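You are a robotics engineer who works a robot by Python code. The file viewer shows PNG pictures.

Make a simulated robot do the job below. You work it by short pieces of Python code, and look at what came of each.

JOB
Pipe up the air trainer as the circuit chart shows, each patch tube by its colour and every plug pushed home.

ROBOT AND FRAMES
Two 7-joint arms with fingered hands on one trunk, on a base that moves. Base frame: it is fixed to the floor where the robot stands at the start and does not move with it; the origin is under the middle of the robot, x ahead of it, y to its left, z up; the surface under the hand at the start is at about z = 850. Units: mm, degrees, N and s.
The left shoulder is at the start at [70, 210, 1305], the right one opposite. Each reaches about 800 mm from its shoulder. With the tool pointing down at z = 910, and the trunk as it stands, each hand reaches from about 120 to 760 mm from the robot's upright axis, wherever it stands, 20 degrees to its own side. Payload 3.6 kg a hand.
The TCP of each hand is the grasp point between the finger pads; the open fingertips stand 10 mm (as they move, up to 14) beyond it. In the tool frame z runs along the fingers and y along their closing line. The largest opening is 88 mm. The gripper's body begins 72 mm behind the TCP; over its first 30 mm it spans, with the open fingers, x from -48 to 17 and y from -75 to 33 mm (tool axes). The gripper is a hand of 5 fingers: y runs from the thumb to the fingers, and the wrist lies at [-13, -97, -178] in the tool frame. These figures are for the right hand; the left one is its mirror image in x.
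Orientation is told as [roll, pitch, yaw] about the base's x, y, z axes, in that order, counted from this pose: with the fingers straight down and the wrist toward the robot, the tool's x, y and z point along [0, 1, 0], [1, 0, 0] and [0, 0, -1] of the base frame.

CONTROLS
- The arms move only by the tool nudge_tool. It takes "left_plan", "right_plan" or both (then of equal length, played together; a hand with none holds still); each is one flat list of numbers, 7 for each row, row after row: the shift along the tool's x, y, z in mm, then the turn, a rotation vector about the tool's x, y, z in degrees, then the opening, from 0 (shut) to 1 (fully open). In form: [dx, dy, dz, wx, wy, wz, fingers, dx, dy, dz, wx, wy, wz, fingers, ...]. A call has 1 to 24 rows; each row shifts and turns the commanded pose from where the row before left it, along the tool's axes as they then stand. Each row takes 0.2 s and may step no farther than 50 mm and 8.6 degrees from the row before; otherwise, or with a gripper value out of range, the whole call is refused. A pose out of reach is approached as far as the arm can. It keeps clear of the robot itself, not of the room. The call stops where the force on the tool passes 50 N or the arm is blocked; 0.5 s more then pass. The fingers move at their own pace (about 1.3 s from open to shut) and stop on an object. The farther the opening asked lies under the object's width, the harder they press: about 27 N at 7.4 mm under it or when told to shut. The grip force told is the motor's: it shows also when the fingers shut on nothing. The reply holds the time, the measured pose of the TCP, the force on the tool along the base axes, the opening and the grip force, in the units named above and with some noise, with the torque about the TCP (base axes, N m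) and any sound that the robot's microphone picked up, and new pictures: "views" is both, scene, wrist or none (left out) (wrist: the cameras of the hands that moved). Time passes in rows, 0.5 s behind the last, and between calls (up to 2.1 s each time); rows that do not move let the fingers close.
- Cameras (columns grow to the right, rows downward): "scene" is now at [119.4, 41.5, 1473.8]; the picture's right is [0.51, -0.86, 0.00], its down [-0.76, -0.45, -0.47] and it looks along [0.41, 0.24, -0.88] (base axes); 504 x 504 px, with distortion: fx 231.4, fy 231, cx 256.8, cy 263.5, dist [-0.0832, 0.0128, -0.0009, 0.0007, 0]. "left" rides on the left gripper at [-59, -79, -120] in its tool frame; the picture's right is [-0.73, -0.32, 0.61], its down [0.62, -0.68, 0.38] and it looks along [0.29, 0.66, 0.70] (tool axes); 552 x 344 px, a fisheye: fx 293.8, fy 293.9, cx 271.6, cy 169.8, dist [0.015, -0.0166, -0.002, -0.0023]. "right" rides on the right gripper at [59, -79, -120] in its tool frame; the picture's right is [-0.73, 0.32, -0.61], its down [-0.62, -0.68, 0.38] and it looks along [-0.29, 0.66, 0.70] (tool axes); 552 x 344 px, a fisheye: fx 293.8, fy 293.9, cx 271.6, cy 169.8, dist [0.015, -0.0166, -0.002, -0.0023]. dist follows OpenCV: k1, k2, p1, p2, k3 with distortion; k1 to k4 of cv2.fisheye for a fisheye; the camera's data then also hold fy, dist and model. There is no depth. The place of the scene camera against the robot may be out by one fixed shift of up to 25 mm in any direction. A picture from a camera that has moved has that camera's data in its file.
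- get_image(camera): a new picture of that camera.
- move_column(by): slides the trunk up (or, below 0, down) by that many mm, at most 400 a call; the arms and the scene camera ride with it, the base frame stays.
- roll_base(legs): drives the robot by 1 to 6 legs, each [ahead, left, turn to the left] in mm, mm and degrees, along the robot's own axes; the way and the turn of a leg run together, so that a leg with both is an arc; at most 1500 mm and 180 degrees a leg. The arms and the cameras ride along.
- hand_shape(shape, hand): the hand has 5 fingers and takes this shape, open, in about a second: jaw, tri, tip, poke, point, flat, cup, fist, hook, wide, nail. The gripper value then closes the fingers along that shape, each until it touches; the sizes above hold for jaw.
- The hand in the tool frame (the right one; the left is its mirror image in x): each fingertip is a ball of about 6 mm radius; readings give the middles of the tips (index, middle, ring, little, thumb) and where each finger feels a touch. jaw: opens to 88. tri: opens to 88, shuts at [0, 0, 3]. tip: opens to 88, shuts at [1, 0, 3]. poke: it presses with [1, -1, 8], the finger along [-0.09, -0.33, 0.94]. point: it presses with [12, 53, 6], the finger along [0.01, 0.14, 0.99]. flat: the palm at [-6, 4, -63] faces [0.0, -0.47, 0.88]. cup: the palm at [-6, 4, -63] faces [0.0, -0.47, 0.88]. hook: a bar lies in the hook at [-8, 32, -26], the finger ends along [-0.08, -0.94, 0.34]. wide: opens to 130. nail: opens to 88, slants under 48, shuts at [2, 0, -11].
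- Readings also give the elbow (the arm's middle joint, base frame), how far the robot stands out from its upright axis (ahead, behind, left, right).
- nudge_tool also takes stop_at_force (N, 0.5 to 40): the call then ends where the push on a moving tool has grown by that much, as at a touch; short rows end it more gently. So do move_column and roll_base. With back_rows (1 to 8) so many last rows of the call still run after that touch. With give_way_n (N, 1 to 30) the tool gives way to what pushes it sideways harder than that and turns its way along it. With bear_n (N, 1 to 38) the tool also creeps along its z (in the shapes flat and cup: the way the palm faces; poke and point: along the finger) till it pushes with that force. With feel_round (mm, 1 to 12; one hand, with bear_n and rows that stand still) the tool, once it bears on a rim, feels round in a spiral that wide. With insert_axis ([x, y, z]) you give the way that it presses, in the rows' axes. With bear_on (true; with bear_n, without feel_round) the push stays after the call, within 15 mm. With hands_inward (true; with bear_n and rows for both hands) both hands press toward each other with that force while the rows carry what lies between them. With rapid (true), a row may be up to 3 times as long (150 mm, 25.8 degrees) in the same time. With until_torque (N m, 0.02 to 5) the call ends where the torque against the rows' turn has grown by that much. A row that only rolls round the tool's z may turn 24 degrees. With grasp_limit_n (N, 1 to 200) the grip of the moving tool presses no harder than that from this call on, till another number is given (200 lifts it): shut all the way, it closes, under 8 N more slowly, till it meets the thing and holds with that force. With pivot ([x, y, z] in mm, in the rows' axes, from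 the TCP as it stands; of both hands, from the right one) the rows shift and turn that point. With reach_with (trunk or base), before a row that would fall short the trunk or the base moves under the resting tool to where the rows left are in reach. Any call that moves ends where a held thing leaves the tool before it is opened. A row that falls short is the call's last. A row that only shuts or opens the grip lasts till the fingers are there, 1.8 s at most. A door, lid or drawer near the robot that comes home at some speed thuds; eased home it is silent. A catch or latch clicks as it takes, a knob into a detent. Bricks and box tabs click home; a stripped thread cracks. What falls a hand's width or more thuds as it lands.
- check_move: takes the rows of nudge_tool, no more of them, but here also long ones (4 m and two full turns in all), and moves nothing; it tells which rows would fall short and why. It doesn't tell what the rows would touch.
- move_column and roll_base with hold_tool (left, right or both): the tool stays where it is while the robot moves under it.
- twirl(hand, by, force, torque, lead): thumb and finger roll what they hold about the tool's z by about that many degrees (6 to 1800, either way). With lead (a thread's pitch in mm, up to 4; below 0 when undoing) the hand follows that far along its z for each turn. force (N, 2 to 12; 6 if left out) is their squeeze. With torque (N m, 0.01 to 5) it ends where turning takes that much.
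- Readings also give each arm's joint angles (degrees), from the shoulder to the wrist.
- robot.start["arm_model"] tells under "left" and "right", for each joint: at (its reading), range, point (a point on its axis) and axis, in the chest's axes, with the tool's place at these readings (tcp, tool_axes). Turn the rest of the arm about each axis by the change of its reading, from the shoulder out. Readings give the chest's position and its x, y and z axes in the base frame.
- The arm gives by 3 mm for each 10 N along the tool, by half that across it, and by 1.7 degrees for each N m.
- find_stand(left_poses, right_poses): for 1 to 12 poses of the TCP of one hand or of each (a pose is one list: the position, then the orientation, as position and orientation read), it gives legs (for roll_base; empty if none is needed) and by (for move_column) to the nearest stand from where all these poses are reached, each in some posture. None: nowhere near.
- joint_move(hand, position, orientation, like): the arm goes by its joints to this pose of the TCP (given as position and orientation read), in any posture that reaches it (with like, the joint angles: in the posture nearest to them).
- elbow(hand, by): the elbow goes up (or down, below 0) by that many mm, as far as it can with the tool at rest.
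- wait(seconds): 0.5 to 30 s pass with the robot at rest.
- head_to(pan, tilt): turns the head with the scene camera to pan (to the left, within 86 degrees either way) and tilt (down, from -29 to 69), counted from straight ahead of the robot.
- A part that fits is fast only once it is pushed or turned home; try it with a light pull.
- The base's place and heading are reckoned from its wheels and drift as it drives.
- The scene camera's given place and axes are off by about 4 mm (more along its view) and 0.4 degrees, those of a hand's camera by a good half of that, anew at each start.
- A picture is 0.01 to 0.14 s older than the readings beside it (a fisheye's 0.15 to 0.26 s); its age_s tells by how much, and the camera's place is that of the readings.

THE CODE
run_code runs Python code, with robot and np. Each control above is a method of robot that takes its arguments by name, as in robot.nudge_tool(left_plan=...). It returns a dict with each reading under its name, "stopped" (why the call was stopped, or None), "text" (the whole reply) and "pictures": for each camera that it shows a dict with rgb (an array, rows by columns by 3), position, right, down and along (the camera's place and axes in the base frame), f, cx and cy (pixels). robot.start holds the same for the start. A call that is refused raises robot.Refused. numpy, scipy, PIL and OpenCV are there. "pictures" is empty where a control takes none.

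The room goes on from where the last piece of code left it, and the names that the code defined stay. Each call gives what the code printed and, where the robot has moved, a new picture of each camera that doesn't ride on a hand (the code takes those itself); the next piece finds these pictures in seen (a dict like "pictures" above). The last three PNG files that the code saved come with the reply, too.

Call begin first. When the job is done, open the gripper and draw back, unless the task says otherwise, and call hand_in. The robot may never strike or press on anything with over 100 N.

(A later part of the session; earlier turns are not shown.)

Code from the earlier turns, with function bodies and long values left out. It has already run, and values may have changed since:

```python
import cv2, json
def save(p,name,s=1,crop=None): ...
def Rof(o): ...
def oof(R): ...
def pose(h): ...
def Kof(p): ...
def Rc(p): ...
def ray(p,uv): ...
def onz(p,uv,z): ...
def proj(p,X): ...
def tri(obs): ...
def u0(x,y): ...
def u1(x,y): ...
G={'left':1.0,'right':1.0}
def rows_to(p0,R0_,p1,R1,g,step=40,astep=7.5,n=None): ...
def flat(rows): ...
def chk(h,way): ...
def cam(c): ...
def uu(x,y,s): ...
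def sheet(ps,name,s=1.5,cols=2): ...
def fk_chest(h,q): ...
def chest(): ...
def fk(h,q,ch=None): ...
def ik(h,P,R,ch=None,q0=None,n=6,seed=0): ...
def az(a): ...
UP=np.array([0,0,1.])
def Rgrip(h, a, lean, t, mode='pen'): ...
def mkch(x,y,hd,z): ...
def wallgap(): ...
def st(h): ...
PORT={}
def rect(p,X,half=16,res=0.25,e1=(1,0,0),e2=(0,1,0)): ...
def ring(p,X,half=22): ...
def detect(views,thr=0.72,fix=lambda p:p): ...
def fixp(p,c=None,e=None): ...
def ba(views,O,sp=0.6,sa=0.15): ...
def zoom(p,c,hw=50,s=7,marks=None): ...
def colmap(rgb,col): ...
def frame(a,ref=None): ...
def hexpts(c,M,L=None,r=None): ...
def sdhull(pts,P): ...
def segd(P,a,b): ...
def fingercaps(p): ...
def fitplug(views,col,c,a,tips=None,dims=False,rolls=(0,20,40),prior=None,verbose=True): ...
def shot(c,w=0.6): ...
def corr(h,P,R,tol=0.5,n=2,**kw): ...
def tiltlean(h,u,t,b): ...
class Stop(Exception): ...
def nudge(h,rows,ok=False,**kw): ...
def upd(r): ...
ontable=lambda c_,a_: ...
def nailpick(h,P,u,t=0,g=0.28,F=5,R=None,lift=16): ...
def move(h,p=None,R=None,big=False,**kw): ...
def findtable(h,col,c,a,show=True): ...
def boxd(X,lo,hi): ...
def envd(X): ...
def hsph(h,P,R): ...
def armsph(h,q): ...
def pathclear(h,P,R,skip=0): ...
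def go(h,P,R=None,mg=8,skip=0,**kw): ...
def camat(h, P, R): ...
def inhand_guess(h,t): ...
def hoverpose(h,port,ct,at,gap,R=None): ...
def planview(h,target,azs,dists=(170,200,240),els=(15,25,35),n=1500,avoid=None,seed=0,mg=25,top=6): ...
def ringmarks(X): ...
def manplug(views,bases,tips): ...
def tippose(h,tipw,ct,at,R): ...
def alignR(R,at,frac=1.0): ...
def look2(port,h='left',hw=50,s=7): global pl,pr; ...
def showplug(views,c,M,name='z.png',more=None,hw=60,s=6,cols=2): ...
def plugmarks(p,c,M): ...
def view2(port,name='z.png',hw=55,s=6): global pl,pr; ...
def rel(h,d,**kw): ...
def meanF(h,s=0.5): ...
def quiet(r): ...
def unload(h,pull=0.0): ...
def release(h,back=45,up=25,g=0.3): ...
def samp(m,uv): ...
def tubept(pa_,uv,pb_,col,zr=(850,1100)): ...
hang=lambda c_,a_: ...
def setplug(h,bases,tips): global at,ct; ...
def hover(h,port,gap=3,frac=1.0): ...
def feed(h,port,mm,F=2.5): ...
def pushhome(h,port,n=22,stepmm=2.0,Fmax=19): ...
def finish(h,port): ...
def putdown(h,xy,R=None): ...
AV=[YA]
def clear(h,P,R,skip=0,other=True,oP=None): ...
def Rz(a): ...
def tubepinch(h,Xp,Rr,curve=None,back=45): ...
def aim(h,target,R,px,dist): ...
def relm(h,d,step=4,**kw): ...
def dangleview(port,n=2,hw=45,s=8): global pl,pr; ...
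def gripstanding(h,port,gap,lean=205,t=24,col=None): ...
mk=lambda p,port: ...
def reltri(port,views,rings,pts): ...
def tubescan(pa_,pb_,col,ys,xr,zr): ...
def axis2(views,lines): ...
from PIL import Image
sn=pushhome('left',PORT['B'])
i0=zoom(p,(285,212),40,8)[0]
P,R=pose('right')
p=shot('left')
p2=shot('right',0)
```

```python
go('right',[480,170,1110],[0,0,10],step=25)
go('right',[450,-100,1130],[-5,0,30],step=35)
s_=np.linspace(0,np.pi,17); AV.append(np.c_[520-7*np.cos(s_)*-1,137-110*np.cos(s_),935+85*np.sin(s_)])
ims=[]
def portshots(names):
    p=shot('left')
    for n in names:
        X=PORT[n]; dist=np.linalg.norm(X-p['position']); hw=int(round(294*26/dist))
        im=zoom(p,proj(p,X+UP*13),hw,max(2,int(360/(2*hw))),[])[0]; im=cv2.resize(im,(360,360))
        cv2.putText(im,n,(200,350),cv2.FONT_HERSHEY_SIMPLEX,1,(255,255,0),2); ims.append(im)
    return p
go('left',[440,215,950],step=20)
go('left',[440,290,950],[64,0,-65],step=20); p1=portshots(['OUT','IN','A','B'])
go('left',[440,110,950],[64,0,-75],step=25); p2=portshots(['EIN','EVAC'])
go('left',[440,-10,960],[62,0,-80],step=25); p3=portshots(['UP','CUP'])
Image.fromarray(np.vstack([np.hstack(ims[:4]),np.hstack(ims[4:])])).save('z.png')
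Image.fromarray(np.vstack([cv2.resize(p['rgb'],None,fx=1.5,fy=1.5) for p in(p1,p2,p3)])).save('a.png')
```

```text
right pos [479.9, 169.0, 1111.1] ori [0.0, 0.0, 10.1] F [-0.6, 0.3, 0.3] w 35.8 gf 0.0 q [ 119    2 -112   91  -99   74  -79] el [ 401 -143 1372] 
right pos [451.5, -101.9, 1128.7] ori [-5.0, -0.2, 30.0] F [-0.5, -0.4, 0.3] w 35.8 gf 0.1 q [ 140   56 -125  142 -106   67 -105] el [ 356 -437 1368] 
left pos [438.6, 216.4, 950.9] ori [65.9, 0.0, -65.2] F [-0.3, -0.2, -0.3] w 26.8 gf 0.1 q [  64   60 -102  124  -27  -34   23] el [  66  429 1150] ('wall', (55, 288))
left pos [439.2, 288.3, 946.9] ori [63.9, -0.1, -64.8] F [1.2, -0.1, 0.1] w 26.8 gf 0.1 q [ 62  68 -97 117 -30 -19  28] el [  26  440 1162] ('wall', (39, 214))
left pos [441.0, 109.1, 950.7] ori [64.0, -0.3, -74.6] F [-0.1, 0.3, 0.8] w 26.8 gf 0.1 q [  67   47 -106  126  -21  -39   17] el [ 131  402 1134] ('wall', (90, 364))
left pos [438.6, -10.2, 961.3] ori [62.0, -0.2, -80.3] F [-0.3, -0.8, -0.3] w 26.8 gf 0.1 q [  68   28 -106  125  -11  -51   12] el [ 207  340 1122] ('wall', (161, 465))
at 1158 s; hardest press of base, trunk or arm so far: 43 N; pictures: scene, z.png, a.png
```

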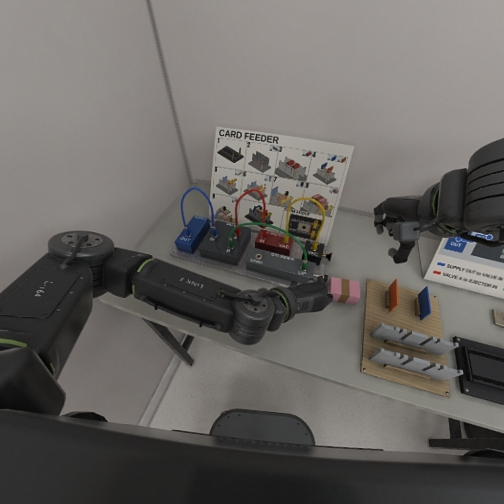

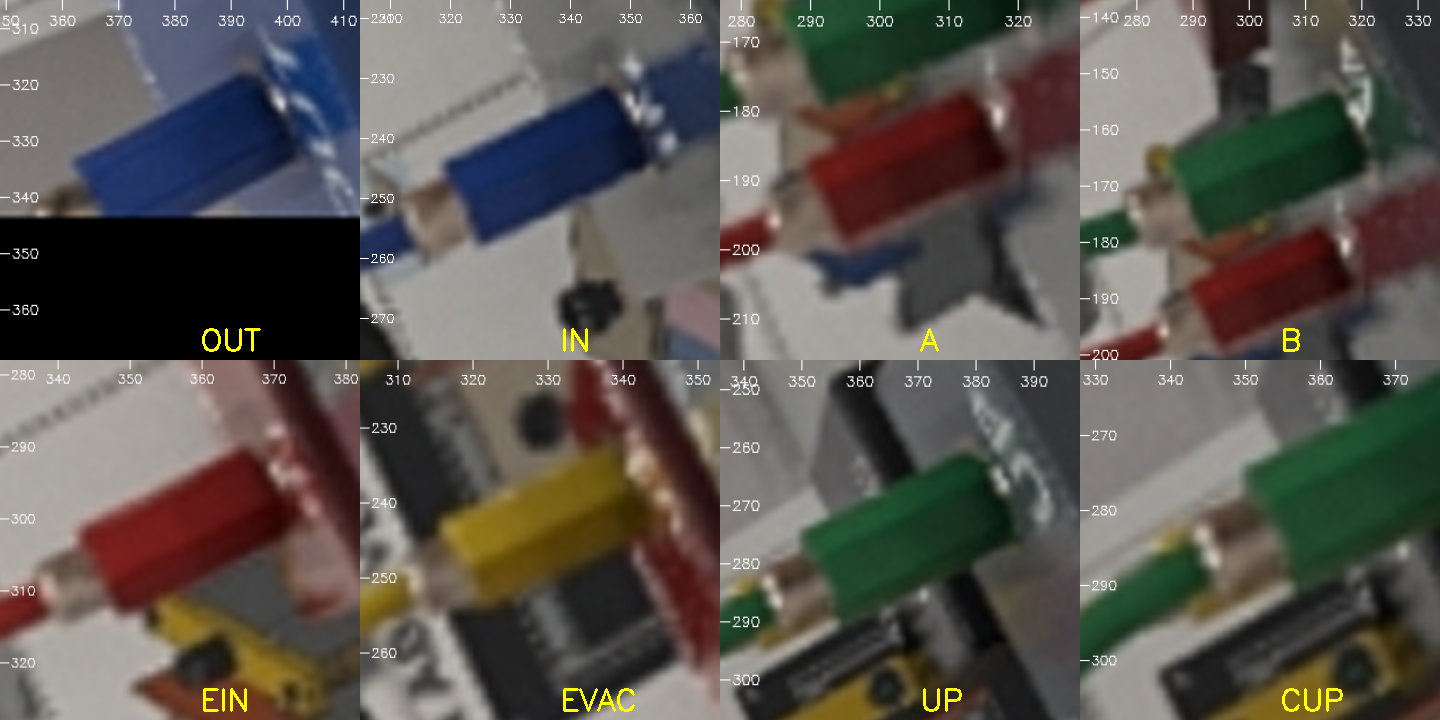

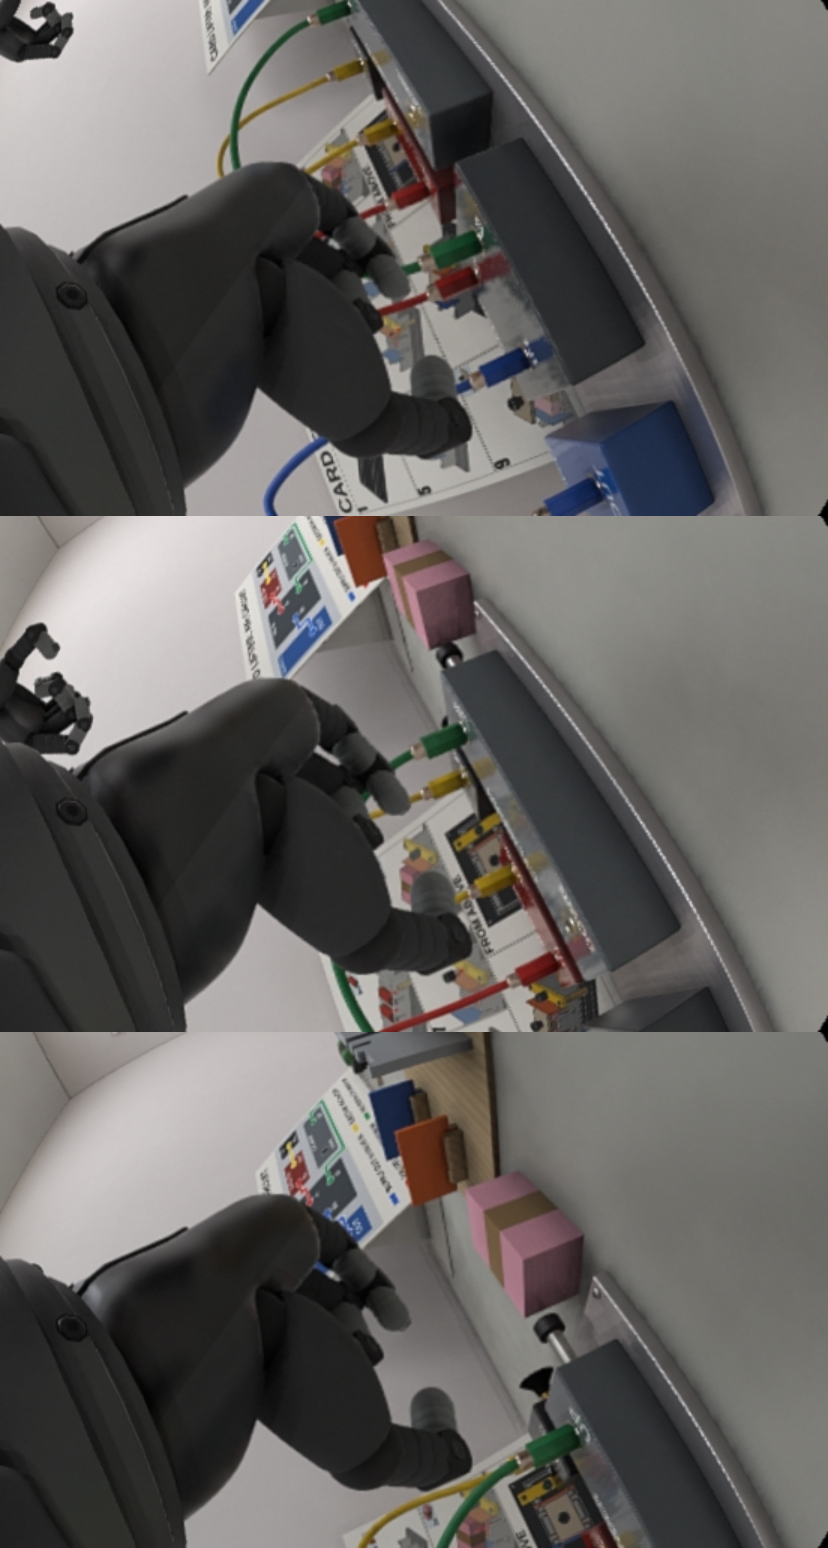

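```python
i0=zoom(p2,proj(p2,PORT['CUP']+UP*13),30,10)[0]
go('left',[420,40,1060],[50,0,-65],step=30)
go('left',[400,270,1090],[30,0,-45],step=35)
for h in('left','right'):
    G[h]=1; nudge(h,[[0]*6+[1]]*2)
go('right',[540,-330,1120],[25,0,10],step=35)
pr=shot('right')
Image.fromarray(cv2.resize(pr['rgb'],None,fx=2.5,fy=2.5,interpolation=cv2.INTER_CUBIC)).save('a.png')
Image.fromarray(i0).save('z.png')
```

```text
left pos [420.5, 41.9, 1059.8] ori [49.9, 0.1, -65.1] F [0.6, 1.3, 0.6] w 26.7 gf 0.0 q [ 83  32 -96 138  22 -69  16] el [ 211  364 1203] ('wall', (137, 449))
left pos [399.6, 270.1, 1088.1] ori [29.8, -0.3, -44.8] F [0.1, -0.3, -1.3] w 26.7 gf 0.0 q [ 92  70 -90 130  66 -51  -6] el [  30  450 1243] ('wall', (30, 244))
right pos [538.5, -330.7, 1119.7] ori [24.9, 0.4, 10.2] F [-0.1, 0.3, 0.7] w 83.7 gf 0.0 q [ 136  109 -118  118  -89   68 -150] el [ 210 -549 1175]
at 1172 s; hardest press of base, trunk or arm so far: 43 N; pictures: scene, a.png, z.png
```

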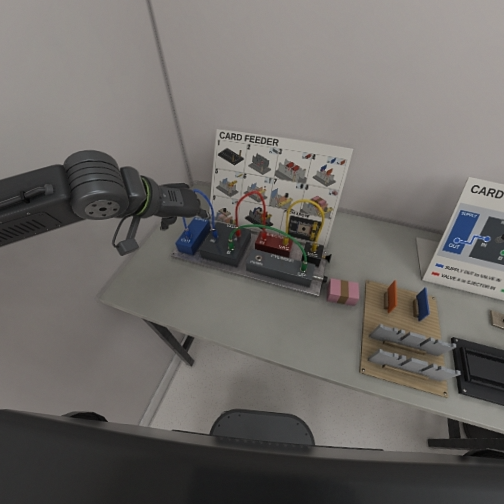

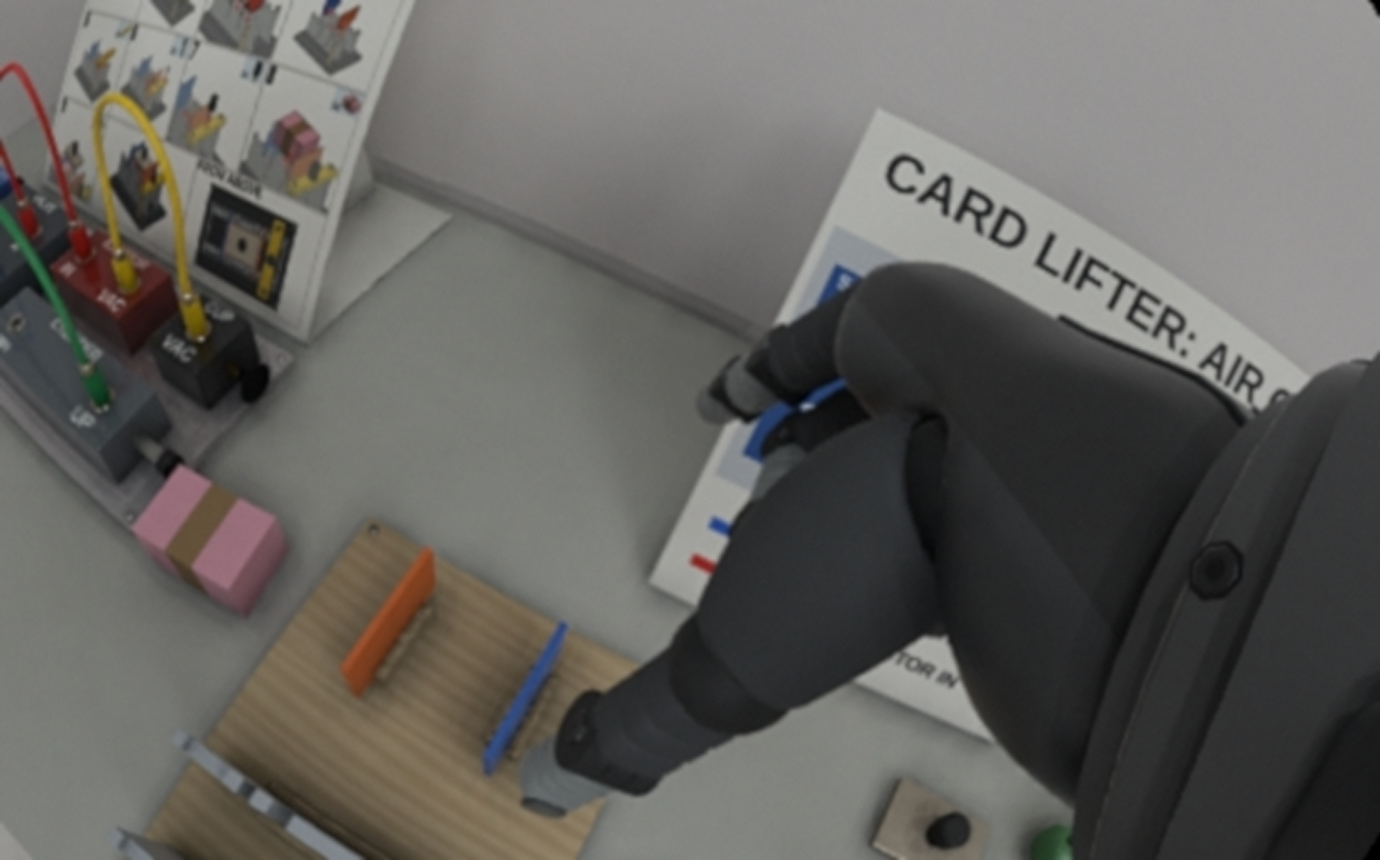

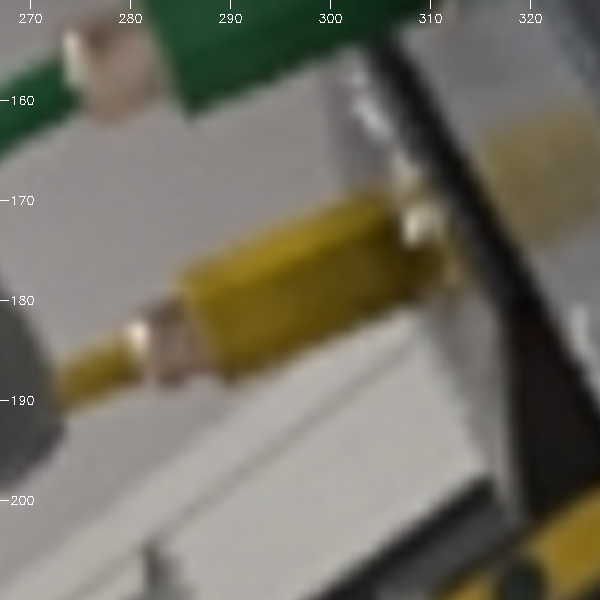

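```python
go('right',[400,-330,1130],[10,0,15],step=35)
go('left',[370,270,1130],[20,0,-40],step=35)
r=upd(robot.head_to(pan=-30,tilt=35)); pc=r['pictures']['scene']
Image.fromarray(zoom(pc,proj(pc,np.array([730,-480,950.])),110,5)[0]).save('a.png')
r=upd(robot.head_to(pan=5,tilt=52)); ps=r['pictures']['scene']
Image.fromarray(zoom(ps,(270,235),110,5)[0]).save('b.png')
print(meanF('left'),meanF('right')); st('left'); st('right')
```

```text
>> right hand out of reach, approached as far as the arm can: row 4 (row 4: joint 4 at its end (1 is at the shoulder); short by 13.0 mm and 1.0 degrees)
right pos [413.8, -329.0, 1129.0] ori [11.5, 0.2, 14.7] F [-0.4, 0.8, 0.3] w 83.7 gf 0.1 q [ 112  124  -86  144  -87   75 -150] el [ 115 -558 1185] 
left pos [369.6, 270.1, 1129.6] ori [20.3, 0.1, -40.0] F [0.8, -0.3, 0.1] w 85.3 gf 0.1 q [ 98  73 -85 130  83 -60  -6] el [  14  446 1257] ('wall', (32, 230))
[ 0.49  0.19 -0.01] [ 0.11  0.08 -0.28]
left pos [369.4, 270.2, 1129.6] ori [20.3, 0.0, -39.8] F [-0.9, 0.6, 0.0] w 85.3 gf 0.0 q [ 98  73 -85 130  83 -60  -6] el [  14  446 1257] ('wall', (32, 229))
right pos [413.4, -328.7, 1129.1] ori [11.5, 0.2, 14.7] F [0.3, 0.0, -0.8] w 83.7 gf 0.1 q [ 112  124  -86  144  -87   75 -149] el [ 115 -558 1185]
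at 1178 s; hardest press of base, trunk or arm so far: 43 N; pictures: scene, a.png, b.png
```

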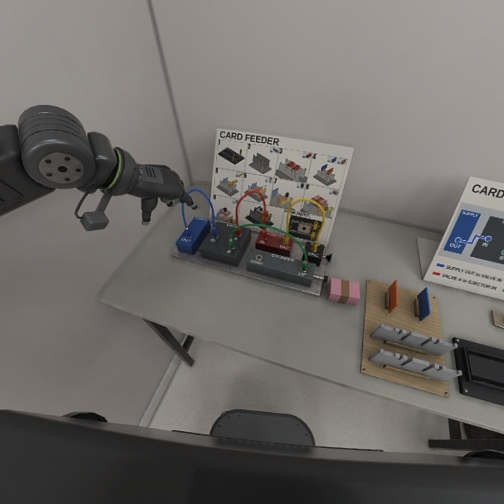

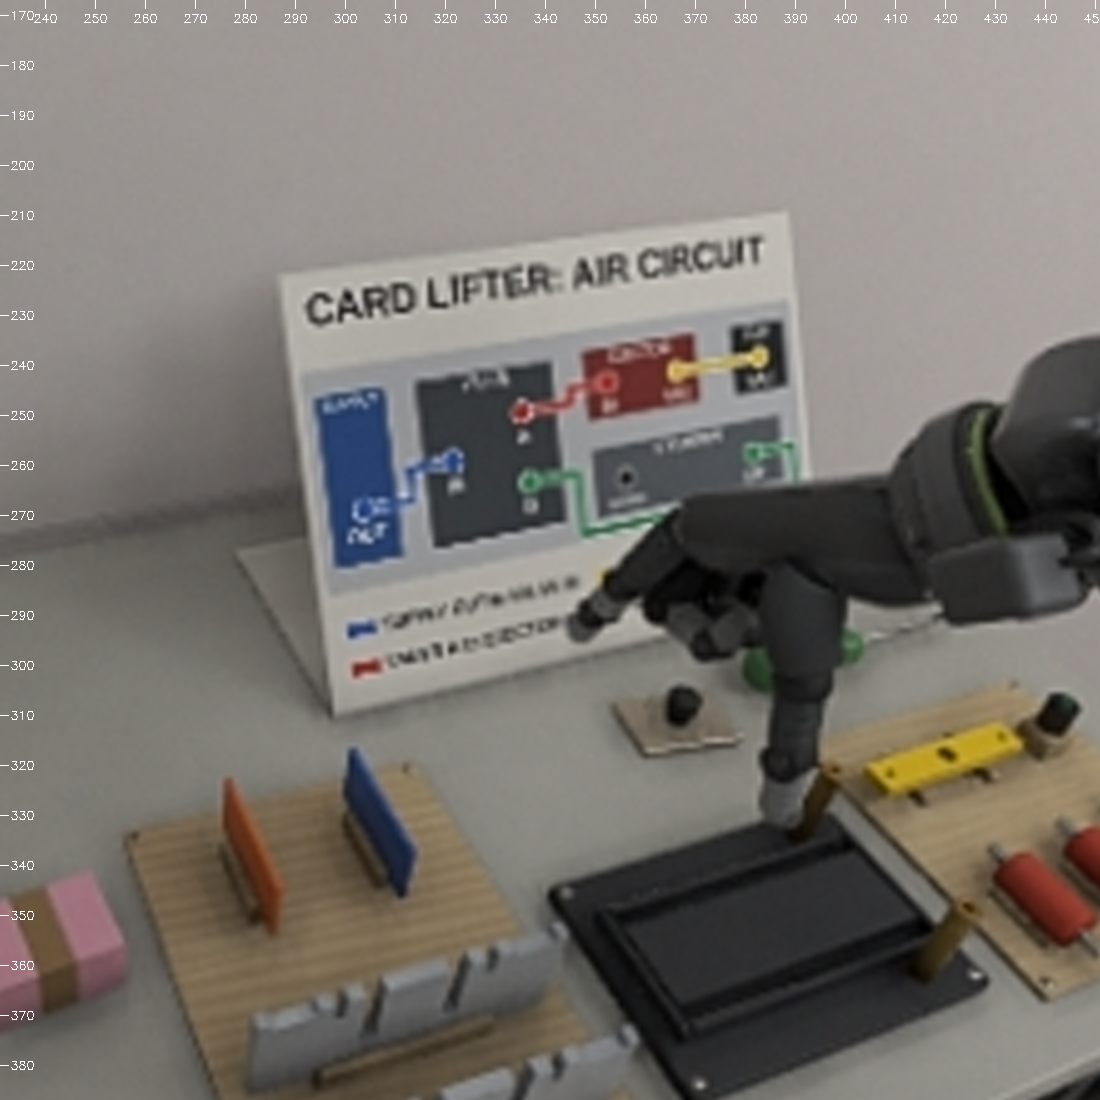

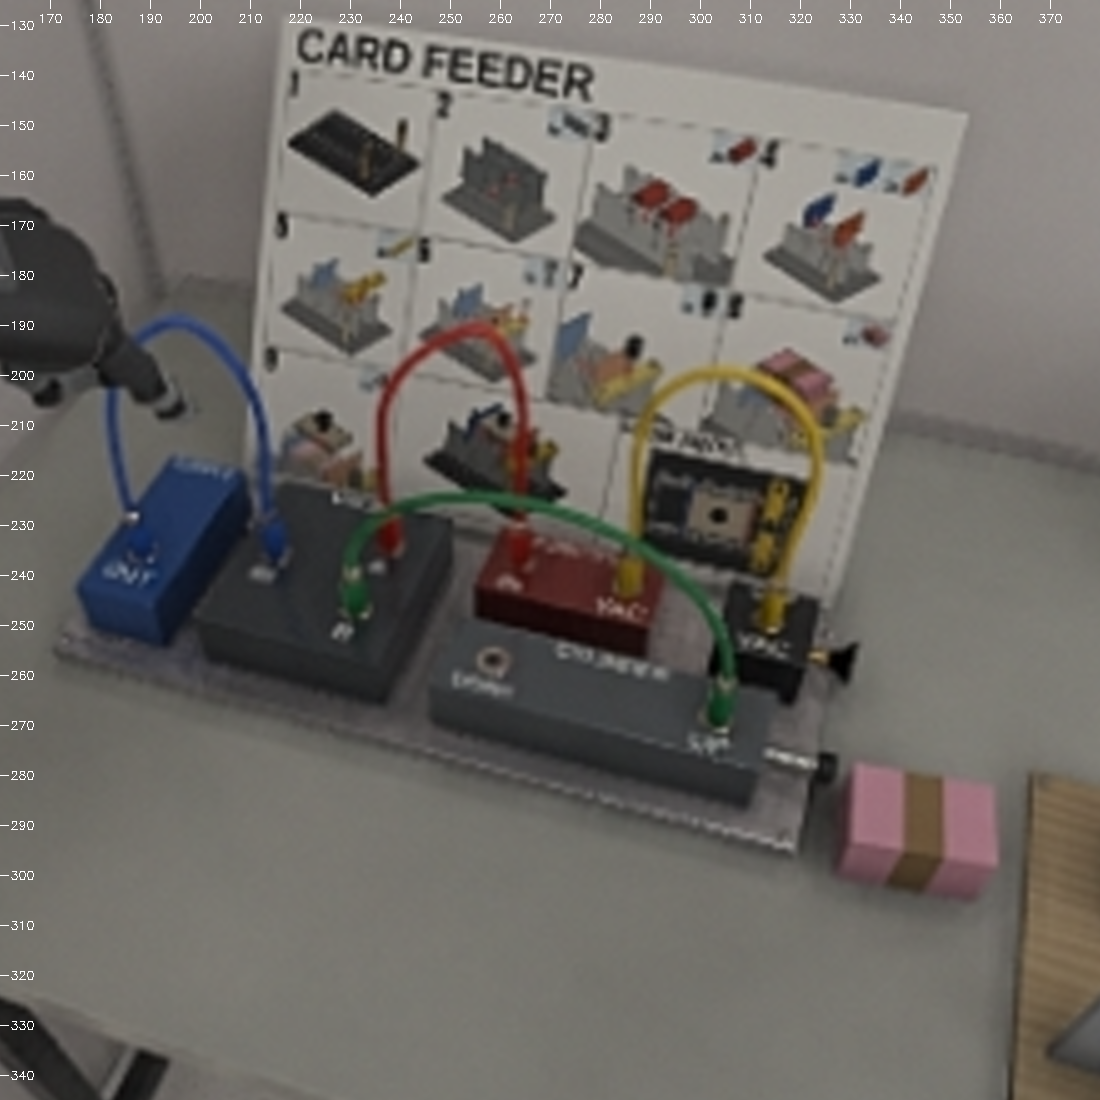

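Request:
hand_in()

```text
Handed in.
```

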